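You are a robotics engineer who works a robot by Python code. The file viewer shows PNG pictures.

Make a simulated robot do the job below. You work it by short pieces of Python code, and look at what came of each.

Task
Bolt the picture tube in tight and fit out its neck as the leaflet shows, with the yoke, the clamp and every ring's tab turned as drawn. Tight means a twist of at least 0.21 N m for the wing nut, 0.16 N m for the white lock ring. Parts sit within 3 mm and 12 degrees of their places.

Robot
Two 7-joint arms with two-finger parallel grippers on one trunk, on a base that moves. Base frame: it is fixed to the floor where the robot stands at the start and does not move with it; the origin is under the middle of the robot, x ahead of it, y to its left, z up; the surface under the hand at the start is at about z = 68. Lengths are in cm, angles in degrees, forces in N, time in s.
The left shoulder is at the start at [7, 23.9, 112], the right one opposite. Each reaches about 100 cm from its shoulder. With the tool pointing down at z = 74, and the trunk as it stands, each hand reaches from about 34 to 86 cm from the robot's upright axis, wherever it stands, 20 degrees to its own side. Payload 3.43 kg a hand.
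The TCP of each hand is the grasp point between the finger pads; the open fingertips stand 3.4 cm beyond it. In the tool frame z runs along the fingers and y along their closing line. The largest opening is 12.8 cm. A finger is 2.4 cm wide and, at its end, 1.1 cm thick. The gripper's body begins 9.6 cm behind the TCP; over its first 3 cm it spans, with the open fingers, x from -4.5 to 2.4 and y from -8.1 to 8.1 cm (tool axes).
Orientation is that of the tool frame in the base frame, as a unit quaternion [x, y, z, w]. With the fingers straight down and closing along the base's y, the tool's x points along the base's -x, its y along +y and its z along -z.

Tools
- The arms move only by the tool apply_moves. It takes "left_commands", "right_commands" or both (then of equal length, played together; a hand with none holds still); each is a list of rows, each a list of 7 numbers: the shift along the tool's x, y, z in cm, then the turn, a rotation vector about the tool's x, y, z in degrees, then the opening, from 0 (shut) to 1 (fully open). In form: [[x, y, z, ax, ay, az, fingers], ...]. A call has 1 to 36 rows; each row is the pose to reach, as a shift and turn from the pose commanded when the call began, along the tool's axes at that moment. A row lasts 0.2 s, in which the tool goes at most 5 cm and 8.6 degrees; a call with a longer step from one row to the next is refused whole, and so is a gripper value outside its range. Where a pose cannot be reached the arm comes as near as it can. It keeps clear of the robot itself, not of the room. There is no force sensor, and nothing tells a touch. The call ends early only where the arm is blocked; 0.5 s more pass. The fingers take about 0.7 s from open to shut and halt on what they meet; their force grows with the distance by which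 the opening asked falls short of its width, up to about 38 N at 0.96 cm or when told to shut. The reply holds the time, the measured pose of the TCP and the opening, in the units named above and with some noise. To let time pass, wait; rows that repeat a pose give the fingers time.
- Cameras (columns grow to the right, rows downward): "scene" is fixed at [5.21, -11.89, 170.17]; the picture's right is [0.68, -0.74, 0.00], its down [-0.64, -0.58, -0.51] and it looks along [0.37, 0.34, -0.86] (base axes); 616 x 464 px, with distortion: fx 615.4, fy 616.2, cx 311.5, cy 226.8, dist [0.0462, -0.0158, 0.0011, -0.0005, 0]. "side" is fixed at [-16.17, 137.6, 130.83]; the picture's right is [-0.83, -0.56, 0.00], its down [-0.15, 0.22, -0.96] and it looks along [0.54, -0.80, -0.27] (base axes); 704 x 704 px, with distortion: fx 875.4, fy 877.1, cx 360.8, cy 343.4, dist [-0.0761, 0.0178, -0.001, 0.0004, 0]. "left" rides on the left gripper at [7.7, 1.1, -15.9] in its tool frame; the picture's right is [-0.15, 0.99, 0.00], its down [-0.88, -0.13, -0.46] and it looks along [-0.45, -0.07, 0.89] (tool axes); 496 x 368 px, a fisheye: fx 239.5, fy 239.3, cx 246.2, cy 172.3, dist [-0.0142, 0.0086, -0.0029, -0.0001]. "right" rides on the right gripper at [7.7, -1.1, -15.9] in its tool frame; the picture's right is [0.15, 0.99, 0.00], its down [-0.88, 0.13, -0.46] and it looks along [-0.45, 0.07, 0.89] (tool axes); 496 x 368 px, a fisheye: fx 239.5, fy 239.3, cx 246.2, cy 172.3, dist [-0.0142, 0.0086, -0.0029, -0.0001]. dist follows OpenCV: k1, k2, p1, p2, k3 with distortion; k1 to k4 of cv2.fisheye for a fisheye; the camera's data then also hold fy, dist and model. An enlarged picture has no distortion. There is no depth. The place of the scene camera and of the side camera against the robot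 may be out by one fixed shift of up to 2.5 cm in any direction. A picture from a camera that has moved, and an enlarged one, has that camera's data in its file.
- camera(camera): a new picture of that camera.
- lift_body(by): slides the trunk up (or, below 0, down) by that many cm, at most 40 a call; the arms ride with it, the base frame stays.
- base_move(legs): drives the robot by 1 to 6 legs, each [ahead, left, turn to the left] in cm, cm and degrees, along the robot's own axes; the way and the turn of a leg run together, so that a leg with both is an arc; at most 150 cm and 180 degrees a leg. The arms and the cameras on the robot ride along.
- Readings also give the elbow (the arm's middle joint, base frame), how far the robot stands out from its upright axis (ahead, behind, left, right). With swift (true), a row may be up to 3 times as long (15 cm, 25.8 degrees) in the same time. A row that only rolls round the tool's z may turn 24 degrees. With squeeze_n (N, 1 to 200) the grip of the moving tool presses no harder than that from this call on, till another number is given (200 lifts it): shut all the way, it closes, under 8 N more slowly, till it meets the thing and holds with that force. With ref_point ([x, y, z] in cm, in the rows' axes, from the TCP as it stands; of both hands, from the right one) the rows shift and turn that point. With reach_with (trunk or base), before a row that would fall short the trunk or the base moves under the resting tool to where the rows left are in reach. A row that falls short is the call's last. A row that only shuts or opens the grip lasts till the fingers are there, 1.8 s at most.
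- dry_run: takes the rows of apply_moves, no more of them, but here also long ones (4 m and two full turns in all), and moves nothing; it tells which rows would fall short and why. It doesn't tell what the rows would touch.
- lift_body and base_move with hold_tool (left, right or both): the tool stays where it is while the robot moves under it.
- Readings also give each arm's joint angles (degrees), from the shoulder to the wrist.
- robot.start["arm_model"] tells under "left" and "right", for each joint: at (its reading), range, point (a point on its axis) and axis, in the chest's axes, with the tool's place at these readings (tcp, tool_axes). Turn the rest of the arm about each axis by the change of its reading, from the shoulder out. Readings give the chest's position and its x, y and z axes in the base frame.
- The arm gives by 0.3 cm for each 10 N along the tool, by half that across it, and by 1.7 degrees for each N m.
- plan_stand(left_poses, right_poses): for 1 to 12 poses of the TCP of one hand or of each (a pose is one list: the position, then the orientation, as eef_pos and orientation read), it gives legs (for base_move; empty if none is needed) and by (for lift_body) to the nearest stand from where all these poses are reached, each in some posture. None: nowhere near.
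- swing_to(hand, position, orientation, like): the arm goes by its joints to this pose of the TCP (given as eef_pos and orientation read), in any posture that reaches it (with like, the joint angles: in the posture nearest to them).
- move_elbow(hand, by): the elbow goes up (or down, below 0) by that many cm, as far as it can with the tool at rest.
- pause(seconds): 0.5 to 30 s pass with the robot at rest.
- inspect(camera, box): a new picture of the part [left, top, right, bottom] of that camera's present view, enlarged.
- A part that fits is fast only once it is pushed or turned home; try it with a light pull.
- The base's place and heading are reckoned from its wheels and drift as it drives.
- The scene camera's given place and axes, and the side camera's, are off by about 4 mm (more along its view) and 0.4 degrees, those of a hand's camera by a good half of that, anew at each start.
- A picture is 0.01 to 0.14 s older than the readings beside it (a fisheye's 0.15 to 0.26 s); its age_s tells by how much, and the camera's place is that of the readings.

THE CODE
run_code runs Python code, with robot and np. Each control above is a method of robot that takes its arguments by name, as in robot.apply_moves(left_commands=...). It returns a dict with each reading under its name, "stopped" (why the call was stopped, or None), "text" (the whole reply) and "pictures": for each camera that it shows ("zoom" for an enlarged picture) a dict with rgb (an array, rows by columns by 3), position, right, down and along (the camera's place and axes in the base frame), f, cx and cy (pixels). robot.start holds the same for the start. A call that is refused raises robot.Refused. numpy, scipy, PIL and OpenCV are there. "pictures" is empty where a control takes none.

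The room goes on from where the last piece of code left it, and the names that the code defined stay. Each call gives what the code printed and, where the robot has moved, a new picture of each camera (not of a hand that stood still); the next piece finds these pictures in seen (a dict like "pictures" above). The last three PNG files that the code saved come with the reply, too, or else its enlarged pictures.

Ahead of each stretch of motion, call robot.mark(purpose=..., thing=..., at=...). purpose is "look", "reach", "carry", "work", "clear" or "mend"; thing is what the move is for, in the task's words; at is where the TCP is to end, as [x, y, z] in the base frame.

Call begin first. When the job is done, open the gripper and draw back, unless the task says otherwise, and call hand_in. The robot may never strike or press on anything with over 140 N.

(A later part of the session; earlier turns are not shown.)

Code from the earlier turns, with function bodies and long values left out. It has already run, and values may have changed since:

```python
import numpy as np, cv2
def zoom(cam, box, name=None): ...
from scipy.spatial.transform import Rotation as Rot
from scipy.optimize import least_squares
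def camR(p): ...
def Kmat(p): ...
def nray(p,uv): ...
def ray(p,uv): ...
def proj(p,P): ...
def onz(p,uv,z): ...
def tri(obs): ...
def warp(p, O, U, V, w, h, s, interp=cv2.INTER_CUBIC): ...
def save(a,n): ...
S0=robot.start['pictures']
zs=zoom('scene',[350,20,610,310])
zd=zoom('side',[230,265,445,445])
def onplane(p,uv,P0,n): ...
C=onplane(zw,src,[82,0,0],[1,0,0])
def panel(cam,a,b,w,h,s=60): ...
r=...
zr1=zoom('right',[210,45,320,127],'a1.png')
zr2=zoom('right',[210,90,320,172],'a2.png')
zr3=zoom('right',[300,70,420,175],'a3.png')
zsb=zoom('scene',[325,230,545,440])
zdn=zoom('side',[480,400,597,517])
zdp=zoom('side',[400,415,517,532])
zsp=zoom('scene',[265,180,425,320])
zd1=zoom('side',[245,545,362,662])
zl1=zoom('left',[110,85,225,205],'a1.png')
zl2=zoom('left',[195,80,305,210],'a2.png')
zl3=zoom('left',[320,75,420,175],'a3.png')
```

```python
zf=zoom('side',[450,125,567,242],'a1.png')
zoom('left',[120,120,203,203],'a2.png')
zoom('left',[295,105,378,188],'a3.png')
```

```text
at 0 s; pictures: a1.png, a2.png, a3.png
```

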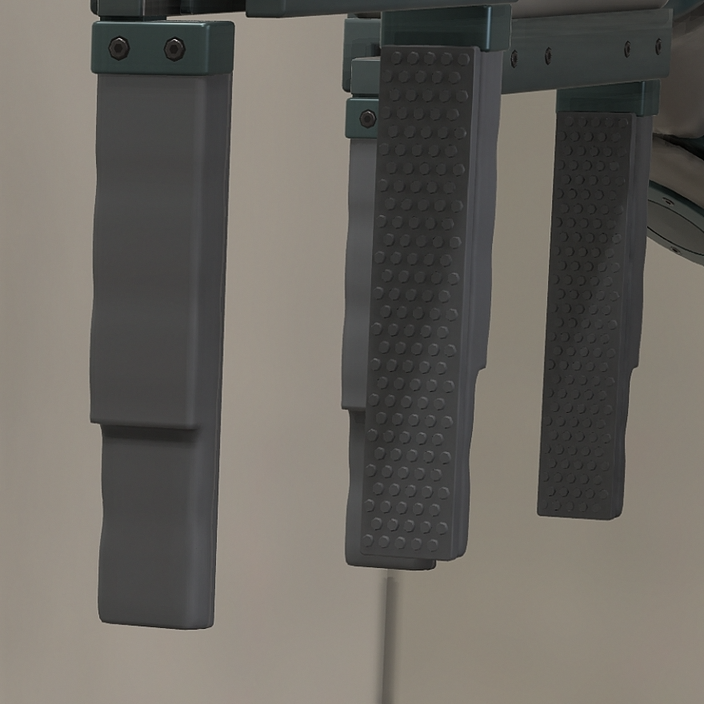

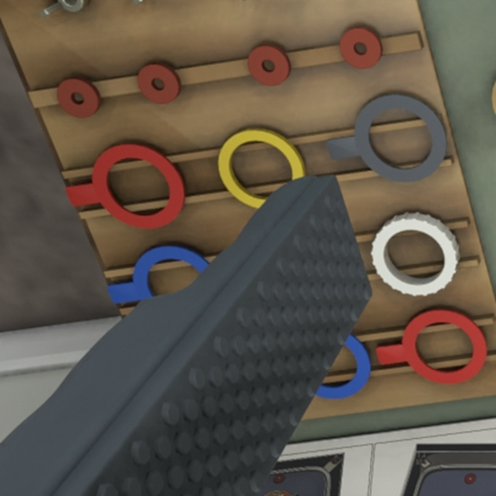

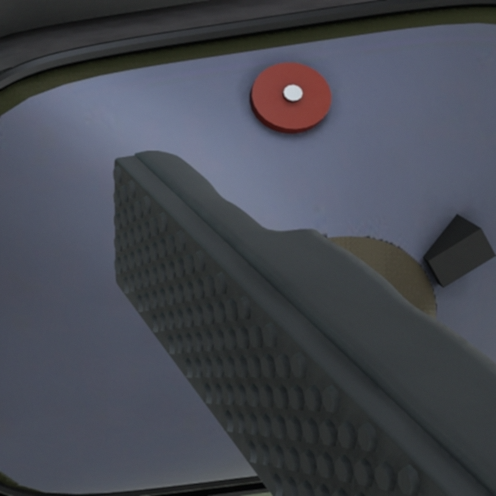

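```python
ST=dict(robot.start)
def pose(h,st=None):
    st=st or ST
    return np.array(st[h+'_eef_pos'],float),Rot.from_quat(st[h+'_orientation']).as_matrix()
def t2w(h,pts,st=None):
    p,R=pose(h,st); return p+np.array(pts,float)@R.T
def draw(img,pic,P,col=(0,255,0),closed=False,s=1,th=1):
    uv=(proj(pic,np.array(P))+0.5)*s-0.5
    cv2.polylines(img,[np.round(uv*16).astype(np.int32).reshape(-1,1,2)],closed,col,th,cv2.LINE_AA,4)
def fingers(h,w,st=None):
    L=[]
    for sg in (-1,1):
        L.append(t2w(h,[[1.2,sg*w/2,-3],[1.2,sg*w/2,3.4],[-1.2,sg*w/2,3.4],[-1.2,sg*w/2,-3]],st))
    return L
zfa=zoom('left',[120,120,203,203]); zfb=zoom('left',[295,105,378,188])
ims=[]
for z in (zfa,zfb):
    im=z['rgb'].copy()
    for P in fingers('left',12.8): draw(im,z,P)
    ims.append(im)
save(np.hstack(ims),'a1.png')
zfc=zoom('right',[120,105,203,188]); zfd=zoom('right',[295,120,378,203])
ims=[]
for z in (zfc,zfd):
    im=z['rgb'].copy()
    for P in fingers('right',12.8): draw(im,z,P)
    ims.append(im)
save(np.hstack(ims),'a2.png')
im=zf['rgb'].copy()
for h in ('left','right'):
    for P in fingers(h,12.8): draw(im,zf,P)
save(im,'a3.png')
print(repr(ST['left_orientation']),repr(ST['left_eef_pos']))
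for h in ('left','right'):
    p,R=pose(h); pic=S0[h]
    print((pic['position']-p)@R, np.round(camR(pic)@R,4).tolist())
```

```text
[-0.001, 1.0, -0.001, 0.0] [34.75, 27.48, 116.68]
[  7.66   0.99 -15.93] [[-0.1471, 0.9892, -0.0006], [-0.8805, -0.1312, -0.4554], [-0.4506, -0.0665, 0.8902]]
[  7.56  -0.76 -15.83] [[0.1437, 0.9896, 0.0003], [-0.881, 0.1281, -0.4554], [-0.4507, 0.0652, 0.8902]]
at 0 s; pictures: a1.png, a2.png, a3.png
```

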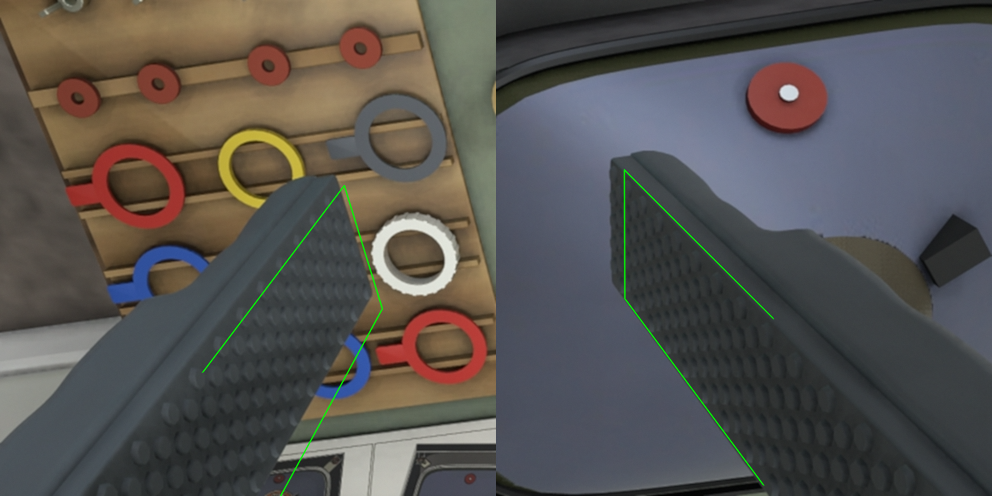

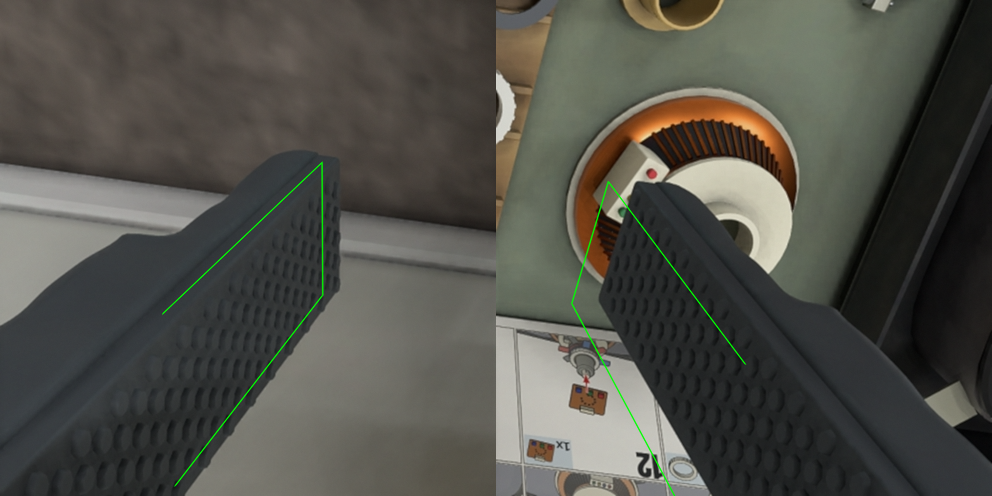

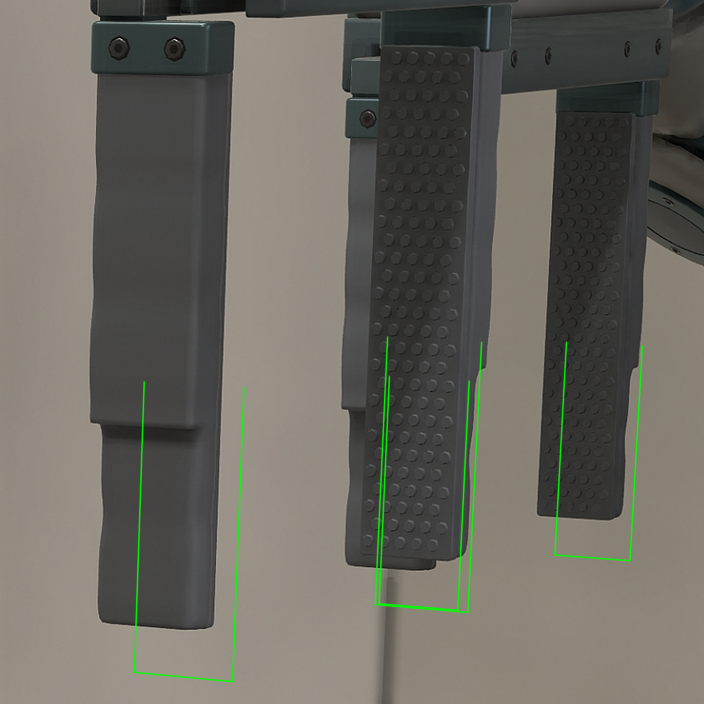

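```python
from scipy.ndimage import map_coordinates, gaussian_filter, gaussian_filter1d
CAM={c:np.zeros(6) for c in ('scene','side','left','right')}   # rotvec (rad, cam axes), shift (cm, cam axes)
def fix(p,cam=None,x=None):
    cam=cam or p['cam']; x=CAM[cam] if x is None else x
    R0=p.get('R0'); 
    if R0 is None:
        R0=camR(p); u,_,vt=np.linalg.svd(R0); R0=u@vt; p0=np.array(p['position'],float)
    else: p0=p['p0']
    R=Rot.from_rotvec(x[:3]).as_matrix().T@R0
    q=dict(p); q.update(cam=cam,R0=R0,p0=p0,right=R[0],down=R[1],along=R[2],position=p0+x[3:6]@R0)
    return q
FULL={}
def full(cam):
    FULL[cam]=fix(robot.camera(camera=cam)['pictures'][cam],cam); return FULL[cam]
SZ={'scene':(616,464),'side':(704,704),'left':(496,368),'right':(496,368)}
def look(cam,P,k=6.0,fresh=False):
    if fresh or cam not in FULL: full(cam)
    u,v=proj(fix(FULL[cam]),P); W,H=SZ[cam]
    w=W/k/2; h=(H if cam=='scene' else W)/k/2
    box=[max(0,u-w),max(0,v-h),min(W,u+w),min(H,v+h)]
    return fix(robot.inspect(camera=cam,box=[int(round(b)) for b in box])['pictures']['zoom'],cam)
def circ(C,R,n=72,dz=0,ax=None):
    a=np.linspace(0,2*np.pi,n,endpoint=False)
    L=np.c_[R*np.cos(a),R*np.sin(a),np.full(n,dz)]
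    if ax is not None: L=L@ax.T
    return np.array(C,float)+L
def score(rgb,kind):
    a=rgb.astype(float)+1; R,G,B=a[...,0],a[...,1],a[...,2]; s=R+G+B+30
    return {'red':(R-2*G+B)/s,'blue':(B-R)/s,'grey':(B-R)/s,'yellow':(G-B)/s+(G-R)/s*1.0,'white':np.minimum(np.minimum(R,G),B)/255,'dark':-(R+G+B)/765,'bright':(R+G+B)/765,'tan':(R-B)/s}[kind]
def fit_cyl(p,C,R,h,kind,win=0.35,inner=False,fixR=False,n=90,sig=1.0,angs=None):
    # silhouette of an upright cylinder (mid point C) ; inner: see-through hole
    sc=gaussian_filter(score(p['rgb'],kind),sig); C=np.array(C,float)
    a=np.linspace(0,2*np.pi,n,endpoint=False) if angs is None else np.radians(angs)
    e=np.c_[np.cos(a),np.sin(a),0*a]
    def sil(C,R):
        m=proj(p,C+R*e); t=proj(p,C+R*e+0.01*np.c_[-e[:,1],e[:,0],0*a])-m
        nr=np.c_[t[:,1],-t[:,0]]; nr/=np.linalg.norm(nr,axis=1,keepdims=True)
        nr*=np.sign(((m-proj(p,C))*nr).sum(1))[:,None]
        up=proj(p,C+R*e+[0,0,h/2]);dn=proj(p,C+R*e-[0,0,h/2])
        k=((up-dn)*nr).sum(1)>0
        if inner: k=~k
        return np.where(k[:,None],up,dn),nr
    ppc=p['f']/np.linalg.norm(C-p['position'])
    for w in (win,win*0.6,min(win*0.4,0.12)):
        m,nr=sil(C,R); ts=np.arange(-max(w*ppc,3),max(w*ppc,3),0.25)
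        pts=m[:,None,:]+ts[None,:,None]*nr[:,None,:]
        v=map_coordinates(sc,[pts[...,1],pts[...,0]],order=1,mode='nearest')
        g=-np.gradient(v,axis=1)*(-1 if inner else 1); g=gaussian_filter1d(g,2,axis=1)
        i=g.argmax(1); gm=g.max(1); E=pts[np.arange(len(a)),i]
        ok=(gm>0.35*np.percentile(gm,70))&(i>0)&(i<len(ts)-1)
        def res(x):
            mm,nn=sil([x[0],x[1],C[2]],R if fixR else x[2]); return ((E-mm)*nn).sum(1)[ok]
        s=least_squares(res,[C[0],C[1],R],loss='cauchy',f_scale=0.7)
        C=np.array([s.x[0],s.x[1],C[2]]); R=R if fixR else s.x[2]
    r=res(s.x)
    return dict(C=C,R=R,uv=proj(p,C),med=np.median(abs(r)),inl=int((abs(r)<1.5).sum()),E=E[ok],ppc=ppc)
# rough places by the right camera
z=69.6
guess={}
for n,uv in dict(W1=(114,236),W2=(192,246),W3=(295,262),W4=(381,271),R1=(125,334),Y1=(240,352),G1=(370,361),B1=(111,433),G2=(222,449),L=(333,467)).items(): guess[n]=onz(zr1,uv,z)
for n,uv in dict(Y2=(95,327),B2=(210,342),R2=(321,357)).items(): guess[n]=onz(zr2,uv,z)
for n,v in guess.items(): print(n,v)
KIND={'W':('red',1.1,0.4),'R':('red',2.6,0.25),'B':('blue',2.6,0.25),'G':('grey',2.6,0.25),'Y':('yellow',2.35,0.4),'L':('white',2.6,1.0)}
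init={'scene':(zsb,dict(W1=(340,348),W2=(288,307),W3=(221,254),W4=(167,212),R1=(368,284),Y1=(291,221),G1=(204,160),B1=(417,226),G2=(339,165),L=(266,106),Y2=(465,167),B2=(386,111),R2=(313,56))),
 'right':None}
zdb=zoom('side',[350,400,590,540])
init['side']=(zdb,dict(W1=(552,239),W2=(525,263),W3=(486,295),W4=(453,324),R1=(465,231),Y1=(417,265),G1=(369,311),B1=(378,212),G2=(328,246),L=(274,277),Y2=(293,192),B2=(241,227)))
init['left']=(zl1,dict(W1=(125,216),W2=(181,207),W3=(258,194),W4=(322,181),R1=(167,278),Y1=(253,267),G1=(350,244),L=(360,326),R2=(380,390)))
OBS=[]  # (pic, uv, name, sigma_px)
for cam in ('right','left','scene','side'):
    for n in guess:
        if cam=='right': C=guess[n]
        elif n in init[cam][1]: C=onz(init[cam][0],init[cam][1][n],z)
        else: continue
        p=look(cam,C); k,R,h=KIND[n[0]]
        f=fit_cyl(p,C,R,h,k)
        print(cam,n,f['C'],'R %.3f med %.2f inl %d ppc %.1f'%(f['R'],f['med'],f['inl'],f['ppc']))
        if f['inl']>35: OBS.append(({a:b for a,b in p.items() if a!='rgb'},f['uv'],n,0.7))
save(np.zeros((8,8,3),np.uint8),'a1.png')
```

```text
W1 [41.25 -8.56 69.6 ]
W2 [41.12 -3.94 69.6 ]
W3 [41.1   2.27 69.6 ]
W4 [40.85  7.46 69.6 ]
R1 [46.69 -7.2  69.6 ]
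Y1 [46.72 -0.01 69.6 ]
G1 [46.08  8.1  69.6 ]
B1 [52.95 -7.3  69.6 ]
G2 [52.95 -0.03 69.6 ]
L [53.07  7.38 69.6 ]
Y2 [59.43 -7.33 69.6 ]
B2 [59.37  0.04 69.6 ]
R2 [59.35  7.26 69.6 ]
right W1 [41.24 -8.59 69.6 ] R 1.096 med 0.24 inl 90 ppc 19.3
right W2 [41.14 -3.97 69.6 ] R 1.091 med 0.24 inl 90 ppc 19.5
right W3 [41.05  2.24 69.6 ] R 1.088 med 0.02 inl 90 ppc 19.0
right W4 [40.89  7.42 69.6 ] R 1.085 med 0.02 inl 90 ppc 18.3
right R1 [46.7 -7.3 69.6] R 2.545 med 0.25 inl 82 ppc 20.9
right Y1 [46.75 -0.03 69.6 ] R 2.377 med 0.24 inl 90 ppc 20.5
right G1 [46.17  8.09 69.6 ] R 2.524 med 0.21 inl 72 ppc 19.4
right B1 [52.97 -7.29 69.6 ] R 2.551 med 0.25 inl 83 ppc 21.3
right G2 [52.98 -0.05 69.6 ] R 2.528 med 0.04 inl 84 ppc 21.3
right L [53.08  7.28 69.6 ] R 2.393 med 0.41 inl 71 ppc 20.5
right Y2 [59.37 -7.31 69.6 ] R 2.370 med 0.26 inl 90 ppc 21.3
right B2 [59.32 -0.06 69.6 ] R 2.541 med 0.23 inl 82 ppc 21.6
right R2 [59.31  7.16 69.6 ] R 2.537 med 0.23 inl 82 ppc 20.6
left W1 [41.2  -8.47 69.6 ] R 1.063 med 0.24 inl 90 ppc 13.5
left W2 [41.06 -3.9  69.6 ] R 1.069 med 0.19 inl 90 ppc 14.7
left W3 [40.97  2.25 69.6 ] R 1.067 med 0.24 inl 90 ppc 16.6
left W4 [40.79  7.38 69.6 ] R 1.071 med 0.03 inl 90 ppc 17.8
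left R1 [46.57 -7.12 69.6 ] R 2.515 med 0.25 inl 83 ppc 14.4
left Y1 [46.61 -0.01 69.6 ] R 2.351 med 0.26 inl 69 ppc 16.5
left G1 [46.01  8.14 69.6 ] R 2.502 med 0.04 inl 83 ppc 18.3
left L [52.9   7.16 69.6 ] R 2.374 med 0.30 inl 83 ppc 18.2
left R2 [59.04  7.29 69.6 ] R 2.517 med 0.24 inl 81 ppc 17.9
scene W1 [41.32 -9.37 69.6 ] R 1.108 med 0.14 inl 90 ppc 34.6
scene W2 [41.19 -4.66 69.6 ] R 1.104 med 0.13 inl 86 ppc 34.5
scene W3 [41.09  1.68 69.6 ] R 1.106 med 0.14 inl 90 ppc 34.0
scene W4 [40.89  6.94 69.6 ] R 1.107 med 0.13 inl 90 ppc 33.8
scene R1 [46.85 -8.05 69.6 ] R 2.578 med 0.23 inl 79 ppc 33.6
scene Y1 [46.92 -0.62 69.6 ] R 2.375 med 0.51 inl 82 ppc 33.9
scene G1 [46.25  7.64 69.6 ] R 2.566 med 0.25 inl 75 ppc 33.4
scene B1 [53.25 -8.04 69.6 ] R 2.577 med 0.24 inl 82 ppc 33.2
scene G2 [53.23 -0.65 69.6 ] R 2.570 med 0.22 inl 84 ppc 33.0
scene L [53.38  6.82 69.6 ] R 2.429 med 0.45 inl 62 ppc 32.3
scene Y2 [59.83 -8.02 69.6 ] R 2.382 med 0.58 inl 70 ppc 31.9
scene B2 [59.71 -0.63 69.6 ] R 2.580 med 0.15 inl 82 ppc 32.2
scene R2 [59.69  6.76 69.6 ] R 2.575 med 0.19 inl 79 ppc 31.9
side W1 [ 42.81 -10.92  69.6 ] R 1.100 med 0.13 inl 90 ppc 30.1
side W2 [42.65 -6.19 69.6 ] R 1.104 med 0.04 inl 90 ppc 30.9
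side W3 [42.53  0.15 69.6 ] R 1.105 med 0.13 inl 90 ppc 32.1
side W4 [42.29  5.43 69.6 ] R 1.111 med 0.06 inl 90 ppc 33.0
side R1 [48.25 -9.28 69.6 ] R 2.535 med 0.37 inl 78 ppc 30.2
side Y1 [48.27 -2.09 69.6 ] R 2.398 med 0.28 inl 82 ppc 31.3
side G1 [47.57  6.41 69.6 ] R 2.528 med 0.30 inl 63 ppc 33.0
side B1 [54.6  -9.18 69.6 ] R 2.534 med 0.35 inl 78 ppc 30.0
side G2 [54.54 -1.79 69.6 ] R 2.530 med 0.47 inl 79 ppc 31.2
side L [54.88  4.86 69.6 ] R 2.396 med 0.56 inl 73 ppc 32.0
side Y2 [61.16 -9.33 69.6 ] R 2.378 med 0.20 inl 78 ppc 29.6
side B2 [60.98 -1.68 69.6 ] R 2.541 med 0.37 inl 79 ppc 30.8
at 0 s; pictures: a1.png
```

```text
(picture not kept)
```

```python
SS={k:fix(v,k) for k,v in S0.items()}
for n,a,b in [('FR',(249,226),(446,474)),('FL',(124,125),(306,576))]:
    print(n,tri([(SS['scene'],a),(SS['side'],b)]))
print('FR',tri([(zl2,(336,104)),(zr3,(367,217))]))
print('FL',tri([(zl3,(340,151)),(zd1,(369,187))]))
print('BR',tri([(zl2,(366,460)),(zs,(179,175))]))
print('BL', onz(SS['side'],(140,515),77.3))
print('anode',tri([(zl3,(108,251)),(SS['scene'],(195,144))]))
def crop(p,P,half,out=330,grid=True):
    # enlarged crop round P; returns a picture dict of its own
    u,v=proj(p,P); ppc=p['f']/((np.array(P)-p['position'])@p['along']); s=out/(2*half*ppc)
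    M=np.array([[s,0,(out-1)/2-s*u],[0,s,(out-1)/2-s*v]])
    q=dict(p); q.update(rgb=cv2.warpAffine(p['rgb'],M,(out,out),flags=cv2.INTER_CUBIC),f=p['f']*s,cx=p['cx']*s+M[0,2],cy=p['cy']*s+M[1,2])
    if 'fy' in p: q['fy']=p['fy']*s
    return q
def mosaic(ps,name,cols=4,ticks=True):
    ims=[]
    for p in ps:
        im=(p['rgb'] if isinstance(p,dict) else p).copy()
        if ticks:
            for t in range(0,im.shape[1],50):
                im[:6,t]=(0,255,255); im[t:t+1,:6]=(0,255,255)
        im[-1]=255; im[:,-1]=255
        ims.append(im)
    while len(ims)%cols and len(ims)>cols: ims.append(np.zeros_like(ims[0]))
    save(np.vstack([np.hstack(ims[i:i+cols]) for i in range(0,len(ims),cols)]),name)
```

```text
FR (array([38.56, 33.05, 77.93]), [0.75, 0.75])
FL (array([38.27, 66.96, 77.75]), [0.8, 0.8])
FR (array([38.47, 33.37, 77.4 ]), [0.14, 0.14])
FL (array([38.69, 66.75, 77.72]), [0.5, 0.5])
BR (array([65.91, 33.24, 77.43]), [0.44, 0.44])
BL [67.7  66.24 77.3 ]
anode (array([41.12, 48.96, 83.6 ]), [0.03, 0.03])
at 0 s; pictures: none, as the robot has not moved
```

```python
G=dict(FR=[38.5,33.3,77.5],FL=[38.5,66.8,77.6],BR=[65.9,33.3,77.5],BL=[66.2,66.8,77.5],anode=[41.1,49,83.6])
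CR={}
for n,cams in [('FR',['scene','side','left','right']),('FL',['scene','side','left','right']),('BR',['scene','left','right']),('BL',['side']),('anode',['scene','side','left','right'])]:
    for c in cams:
        CR[n,c]=crop(look(c,G[n]),G[n],3,300)
ks=list(CR); print(ks)
mosaic([CR[k] for k in ks[:8]],'a1.png'); mosaic([CR[k] for k in ks[8:]],'a2.png')
zn=zoom('side',[240,315,357,432],'a3.png')
```

```text
[('FR', 'scene'), ('FR', 'side'), ('FR', 'left'), ('FR', 'right'), ('FL', 'scene'), ('FL', 'side'), ('FL', 'left'), ('FL', 'right'), ('BR', 'scene'), ('BR', 'left'), ('BR', 'right'), ('BL', 'side'), ('anode', 'scene'), ('anode', 'side'), ('anode', 'left'), ('anode', 'right')]
at 0 s; pictures: a1.png, a2.png, a3.png
```

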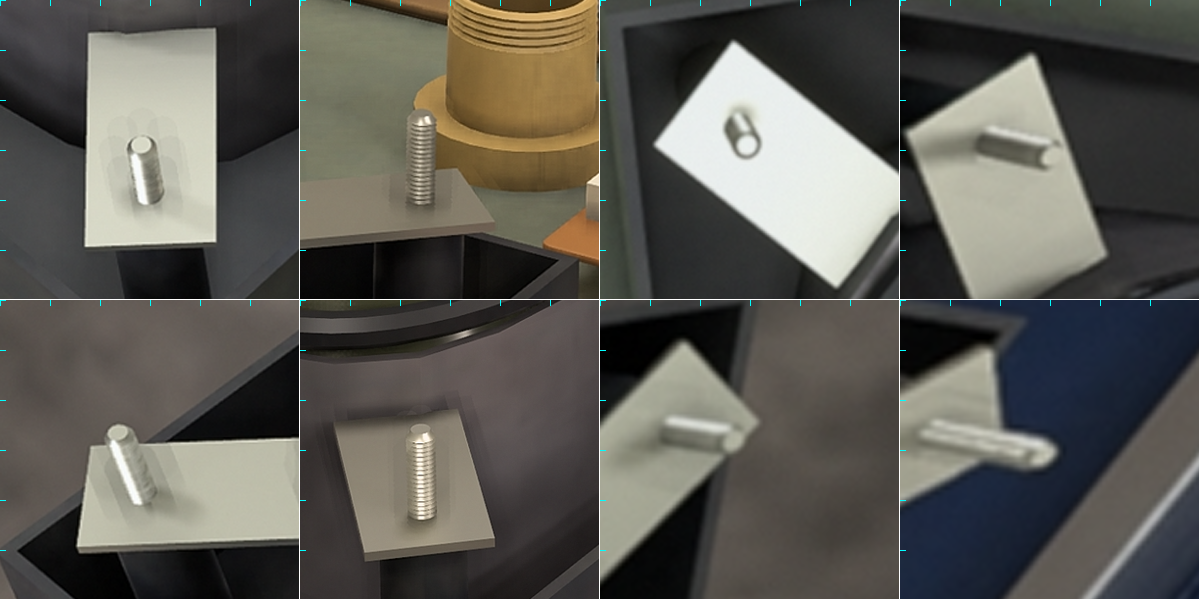

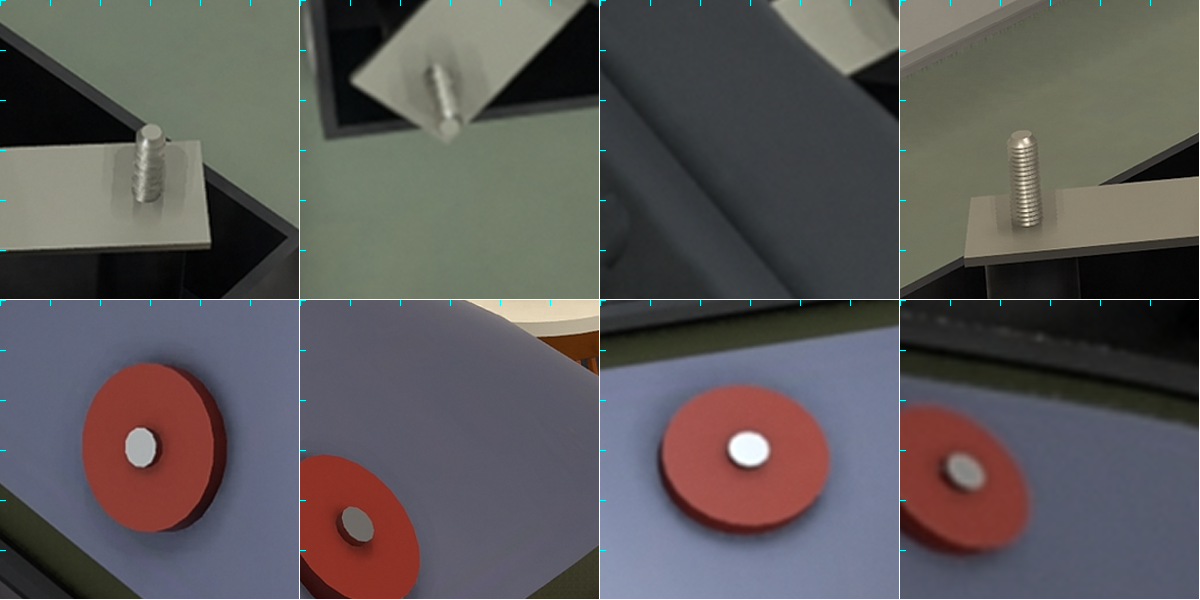

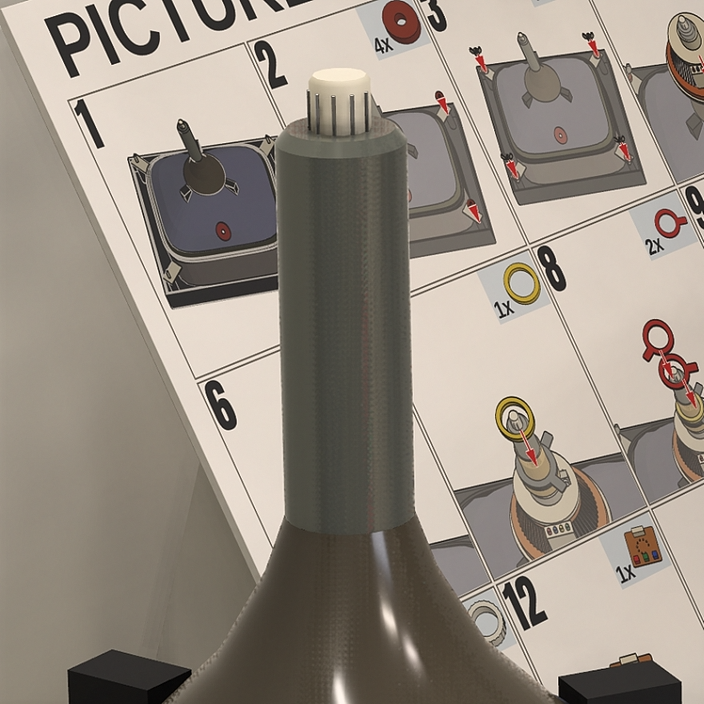

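```python
def lite(p): return {a:b for a,b in p.items() if a!='rgb'}
def add(p,uv,n,s=1.0,cam=None): OBS.append((lite(fix(p,cam)),np.array(uv,float),n,s))
for (n,c),uv in {('FR','scene'):(141,145),('FR','side'):(121,113),('FR','left'):(147,145),('FR','right'):(150,156),('FL','scene'):(119,133),('FL','side'):(121,130),('FL','left'):(134,142),('BR','scene'):(152,132),('BR','left'):(150,127),('anode','scene'):(140,147),('anode','side'):(58,224),('anode','left'):(149,149),('anode','right'):(66,171)}.items():
    add(CR[n,c],uv,n,1.2 if c in('scene','side') else 2)
for (n,s,c),uv in {('FR','a','scene'):(85,246),('FR','b','scene'):(216,241),('FR','a','left'):(133,40),('FR','b','left'):(53,145),('FR','a','right'):(133,52),('FR','b','right'):(6,131),('FR','a','side'):(194,223),('FR','b','side'):(158,169),('FL','a','scene'):(78,246),('FL','b','scene'):(91,146),('FL','a','side'):(195,237),('FL','b','side'):(65,252),('FL','a','left'):(83,38),('FL','b','left'):(161,122),('BR','b','scene'):(210,243),('BR','b','left'):(50,80)}.items():
    add(CR[n,c],uv,n+s,1.5 if c in('scene','side') else 2.5)
# the hand's pose as the hand camera's place tells it (mount as nominal)
for h in ('left','right'):
    p,R=pose(h); print(h,p, S0[h]['position']-R@np.array([7.7,1.1 if h=='left' else -1.1,-15.9]))
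TOBS=[] # (pic, uv, hand pose (p,R), (sx,sy,width), sigma)
def addt(p,cam,uv,h,sx,sy,w=12.8,s=2.5,st=None): TOBS.append((lite(fix(p,cam)),np.array(uv,float),pose(h,st),(sx,sy,w),s,h))
addt(zfa,'left',(336,176),'left',1,-1);addt(zfa,'left',(372,297),'left',-1,-1);addt(zfb,'left',(114,159),'left',1,1);addt(zfb,'left',(116,283),'left',-1,1)
addt(zfc,'right',(339,157),'right',1,-1);addt(zfc,'right',(340,289),'right',-1,-1);addt(zfd,'right',(140,182),'right',1,1);addt(zfd,'right',(103,300),'right',-1,1)
addt(zf,'side',(360,553),'left',-1,-1,s=5);addt(zf,'side',(449,560),'left',1,-1,s=5);addt(zf,'side',(537,515),'right',-1,-1,s=5);addt(zf,'side',(610,519),'right',1,-1,s=5)
LM={}
cams=['scene','side','left','right']
def BA(verbose=True):
    names=[n for n in sorted({o[2] for o in OBS}) if sum(o[2]==n for o in OBS)>1]
    for n in names:
        if n not in LM: LM[n]=tri([(fix(o[0]),o[1]) for o in OBS if o[2]==n])[0]
    x0=np.concatenate([CAM[c] for c in cams]+[np.zeros(3),[1.15,0,3.4]]+[LM[n] for n in names])
    idx={n:30+3*i for i,n in enumerate(names)}
    def res(x,parts=False):
        cx={c:x[6*i:6*i+6] for i,c in enumerate(cams)}; sh=x[24:27]; hw,dy,zt=x[27:30]
        r=[]
        for p,uv,n,s in OBS:
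            if n in idx: r.append((proj(fix(p,x=cx[p['cam']]),x[idx[n]:idx[n]+3])-uv)/s)
        for p,uv,(tp,tR),(sx,sy,w),s,h in TOBS:
            r.append((proj(fix(p,x=cx[p['cam']]),tp+tR@np.array([sx*hw,sy*(w/2+dy),zt]))-uv)/s)
        pr=[]
        for c in cams:
            if c in('scene','side'): pr+=[cx[c][:3]/np.radians(0.35),(cx[c][3:]-camR(S0[c])@sh)/np.array([0.35,0.35,0.6])]
            else: pr+=[cx[c][:3]/np.radians(0.22),cx[c][3:]/np.array([0.22,0.22,0.3])]
        pr+=[sh/1.5,[(hw-1.17)/0.05,dy/0.05,(zt-3.4)/0.06]]
        if parts: return r,pr
        return np.concatenate(r+pr)
    s=least_squares(res,x0,loss='soft_l1',f_scale=2.0,x_scale='jac')
    x=s.x
    for i,c in enumerate(cams): CAM[c]=x[6*i:6*i+6].copy()
    for n in names: LM[n]=x[idx[n]:idx[n]+3].copy()
    if verbose:
        for c in cams: print(c,np.degrees(CAM[c][:3]),CAM[c][3:])
        print('shift',x[24:27],'finger',x[27:30],'cost',s.cost)
        r,pr=res(x,True); lab=[(o[0]['cam'],o[2]) for o in OBS if o[2] in idx]+[(o[0]['cam'],o[5],o[3]) for o in TOBS]
        for l,v in zip(lab,r):
            if np.linalg.norm(v)>2.2: print('  off',l,v)
    return names
for n in BA(): print(n,LM[n])
```

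```text
left [ 34.75  27.48 116.68] [ 34.79  27.37 116.71]
right [ 43.82  -5.79 113.65] [ 43.96  -5.45 113.58]
scene [-0.03 -0.04  0.13] [0.23 0.15 1.86]
side [0.06 0.25 0.22] [-0.25  1.34 -0.14]
left [-0.1  -0.18  0.1 ] [ 0.26  0.19 -0.27]
right [-0.05  0.02 -0.05] [-0.4   0.02  0.15]
shift [ 0.36  0.28 -1.34] finger [1.17 0.05 3.41] cost 15.078600995234865
B1 [53.31 -7.68 68.97]
B2 [59.72 -0.36 68.95]
BR [66.31 33.45 76.73]
BRb [66.12 31.63 74.94]
FL [38.79 67.28 76.78]
FLa [37.03 67.19 74.91]
FLb [38.87 69.05 74.91]
FR [38.78 33.41 76.85]
FRa [37.03 33.5  74.94]
FRb [38.86 31.63 74.95]
G1 [46.42  7.84 68.97]
G2 [53.31 -0.37 68.97]
L [53.3   6.95 69.31]
R1 [46.99 -7.68 68.98]
R2 [59.7   6.94 68.96]
W1 [41.48 -8.98 69.09]
W2 [41.36 -4.33 69.08]
W3 [41.27  1.93 69.08]
W4 [41.08  7.13 69.07]
Y1 [46.99 -0.36 69.08]
Y2 [59.74 -7.68 69.07]
anode [42.18 50.35 80.85]
at 0 s; pictures: none, as the robot has not moved
```

```python
def elev(p,C,hw,z0,z1,s,step=0.5,grid=True):
    d=np.array(C[:2])-p['position'][:2]; d/=np.linalg.norm(d); U=np.array([d[1],-d[0],0])
    O=np.array([C[0],C[1],z1])-U*hw
    im=warp(p,O,U,[0,0,-1],2*hw,z1-z0,s)
    if grid:
        ov=im.copy()
        for z in np.arange(np.ceil(z0/step)*step,z1,step):
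            y=int(round((z1-z)*s)); cv2.line(ov,(0,y),(im.shape[1],y),(0,255,255),1)
            cv2.putText(im,'%.1f'%z,(1,y-2),0,0.35,(0,255,255),1); cv2.putText(ov,'%.1f'%z,(1,y-2),0,0.35,(0,255,255),1)
        for r in np.arange(-np.floor(hw),hw+1e-6,1):
            x=int(round((r+hw)*s)); cv2.line(ov,(x,0),(x,im.shape[0]),(0,255,255) if r else (255,0,255),1)
        im=cv2.addWeighted(ov,0.35,im,0.65,0)
    return im
def top(p,C,hw,s,grid=True):
    # view from above onto the plane z=C[2]: up = +x, left = +y
    O=np.array(C,float)+[hw,hw,0]; im=warp(p,O,[0,-1,0],[-1,0,0],2*hw,2*hw,s)
    if grid:
        ov=im.copy()
        for r in np.arange(-np.floor(hw),hw+1e-6,1):
            x=int(round((r+hw)*s)); c=(0,255,255) if r else (255,0,255)
            cv2.line(ov,(x,0),(x,im.shape[0]),c,1); cv2.line(ov,(0,x),(im.shape[1],x),c,1)
        im=cv2.addWeighted(ov,0.35,im,0.65,0)
    return im
zsb=fix(zsb,'scene');zdn=fix(zdn,'side');zdp=fix(zdp,'side');zsp=fix(zsp,'scene');zr1=fix(zr1,'right');zr3=fix(zr3,'right');zl1=fix(zl1,'left');zl2=fix(zl2,'left');zn=fix(zn,'side')
for n,a,b,c in [('N1',(154,143),(279,386),(490,242)),('N2',(242,157),(224,340),(429,295)),('N3',(336,190),(171,280),(325,353)),('N4',(428,189),(110,243),(282,421))]:
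    X,e=tri([(zr1,a),(zsb,b),(zdn,c)]); LM[n]=X; print(n,X,e)
X,e=tri([(zsp,(325,300)),(zdp,(360,256)),(zl2,(102,219))]); print('sleeve top',X,e); LM['S']=X
X,e=tri([(zsp,(402,86)),(zl2,(184,366)),(fix(zd,'side'),(517,617))]); print('yoke top',X,e); LM['YK']=X
X,e=tri([(zsp,(127,242)),(zl2,(244,142)),(zr3,(217,230))]); print('clamp top',X,e); LM['CL']=X
X,e=tri([(zsp,(146,377)),(zdp,(583,453)),(zl2,(138,81))]); print('green top',X,e)
NECK=np.array([52.55,50.36])
mosaic([elev(look('side',LM[n]),LM[n],2,67.5,71.5,100) for n in ('N4','N3','W4')],'a1.png',ticks=False)
mosaic([elev(look('side',LM[n]-[0,0,dz]),LM[n],3.2,67,73,80) for n,dz in (('S',2),('L',0),('Y1',0))],'a2.png',ticks=False)
save(np.hstack([elev(look('side',[*NECK,96]),NECK,4,92.5,103.5,80),elev(look('side',[*NECK,88]),NECK,8,82,93,80)]),'a3.png')
```

```text
N1 [36.29 -7.33 69.12] [0.01, 0.01, 0.0]
N2 [36.26 -2.27 69.1 ] [0.04, 0.04, 0.01]
N3 [37.16  3.48 69.05] [0.03, 0.01, 0.03]
N4 [36.28  8.75 69.04] [0.02, 0.02, 0.01]
sleeve top [45.51 15.86 71.75] [0.1, 0.06, 0.12]
yoke top [57.03 20.29 74.63] [0.04, 0.02, 0.05]
clamp top [42.17 27.12 68.53] [0.04, 0.02, 0.04]
green top [36.48 20.33 69.87] [0.07, 0.04, 0.03]
at 0 s; pictures: a1.png, a2.png, a3.png
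```

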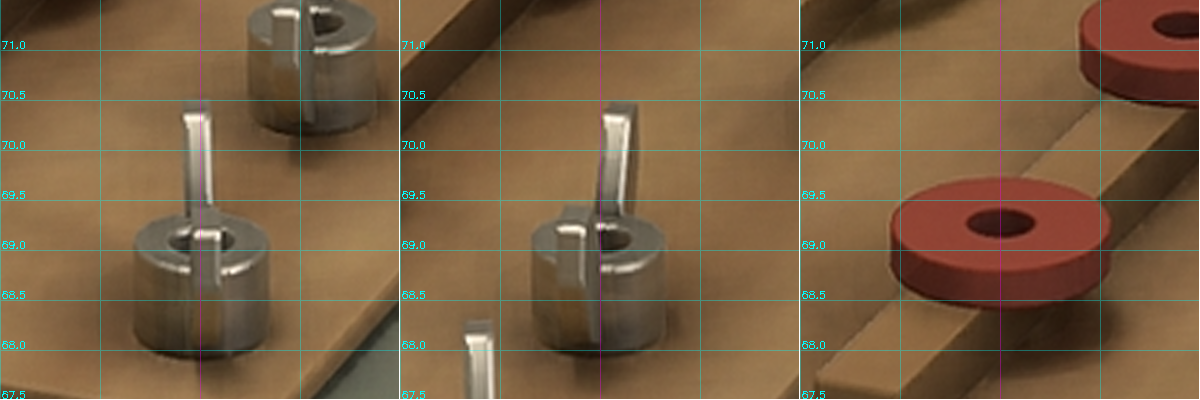

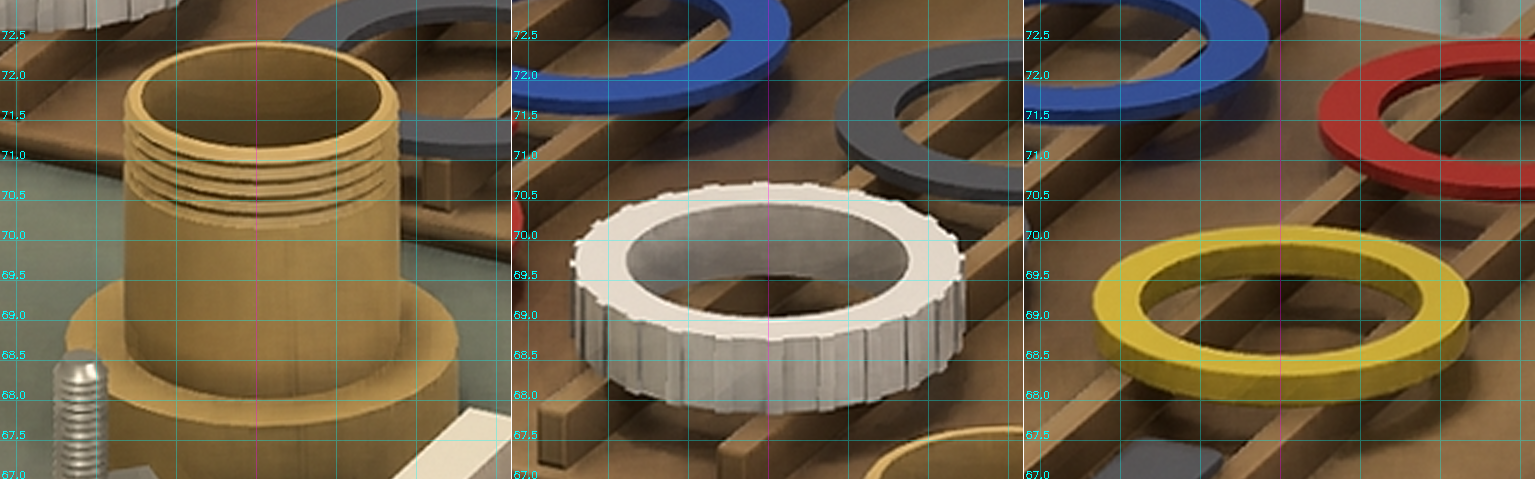

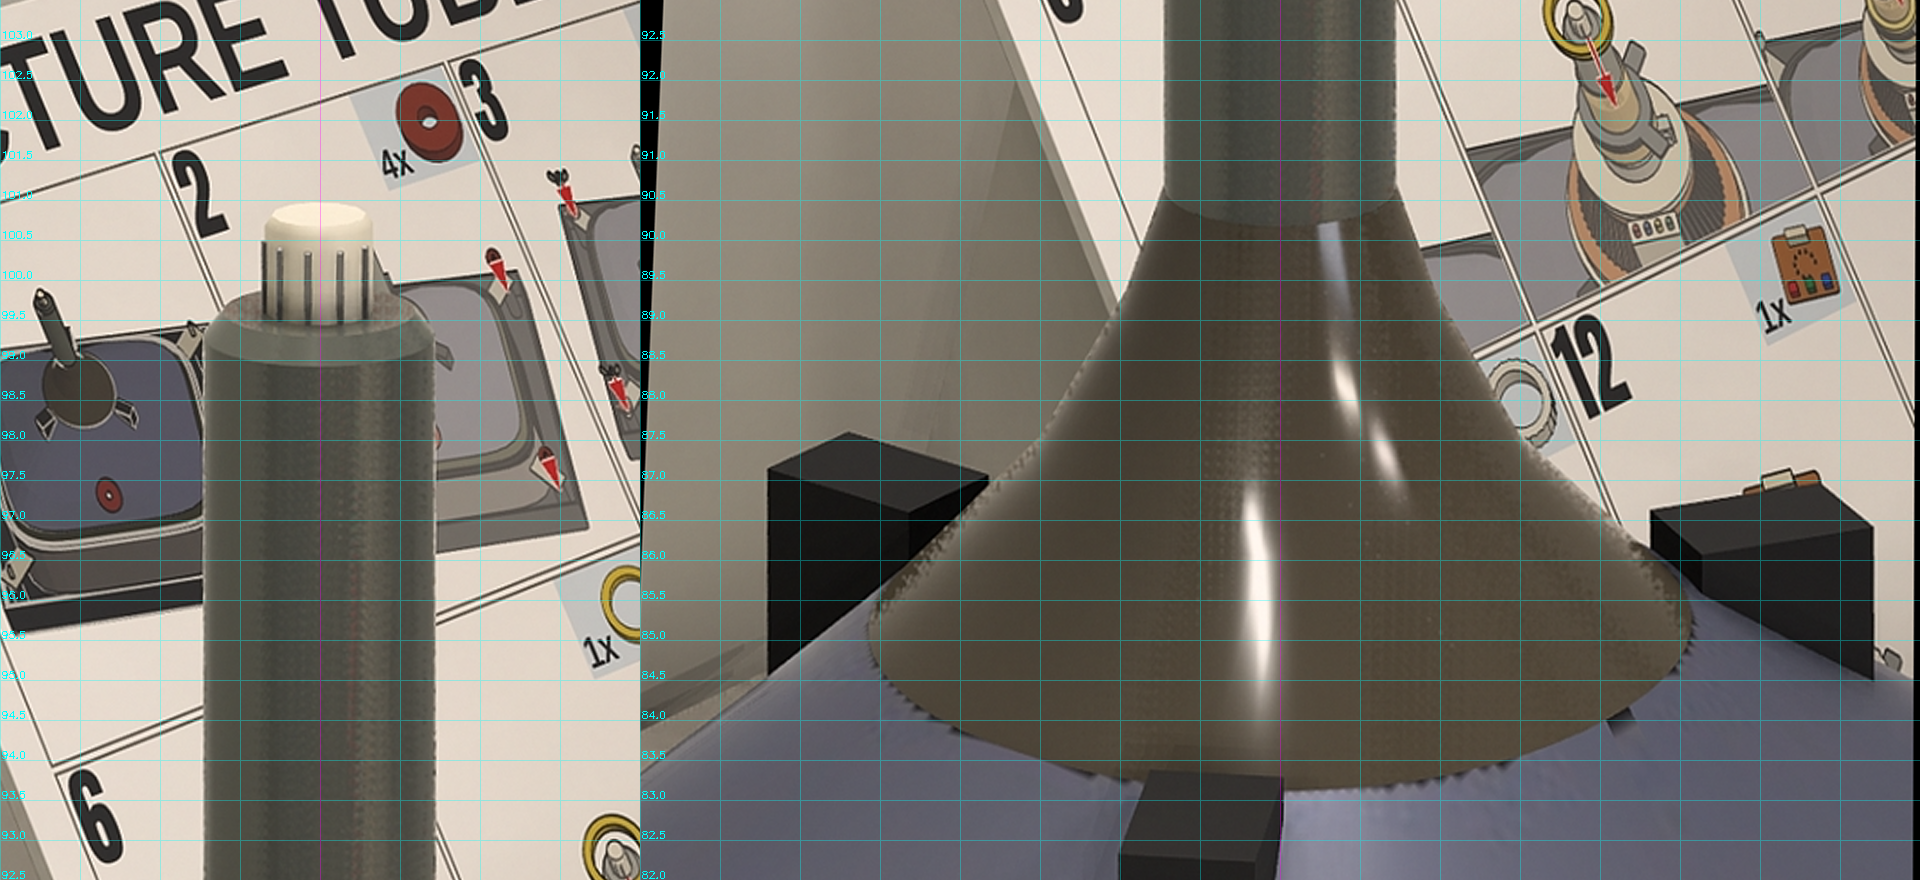

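```python
mosaic([top(look(c,LM[n]),[LM[n][0],LM[n][1],69.85],2,75) for c in ('scene','right') for n in ('N1','N2','N3','N4')],'a1.png',ticks=False)
BD=np.array([38.4,20.3,69.45])
mosaic([top(look('left',LM['CL']),LM['CL'],3.5,60),top(look('scene',LM['CL']),LM['CL'],3.5,60),top(look('left',BD),BD,3.5,60),top(look('scene',BD),BD,3.5,60),top(look('left',LM['YK']-[0,0,2]),LM['YK']-[0,0,1.5],7,30),top(look('scene',LM['YK']-[0,0,2],4),LM['YK']-[0,0,1.5],7,30)],'a2.png',cols=3,ticks=False)
save(np.hstack([elev(look('side',LM['YK']-[0,0,3]),LM['YK'],7,66.5,76,60),elev(look('side',BD),BD,4.5,66.5,76,60)]),'a3.png')
```

```text
at 0 s; pictures: a1.png, a2.png, a3.png
```

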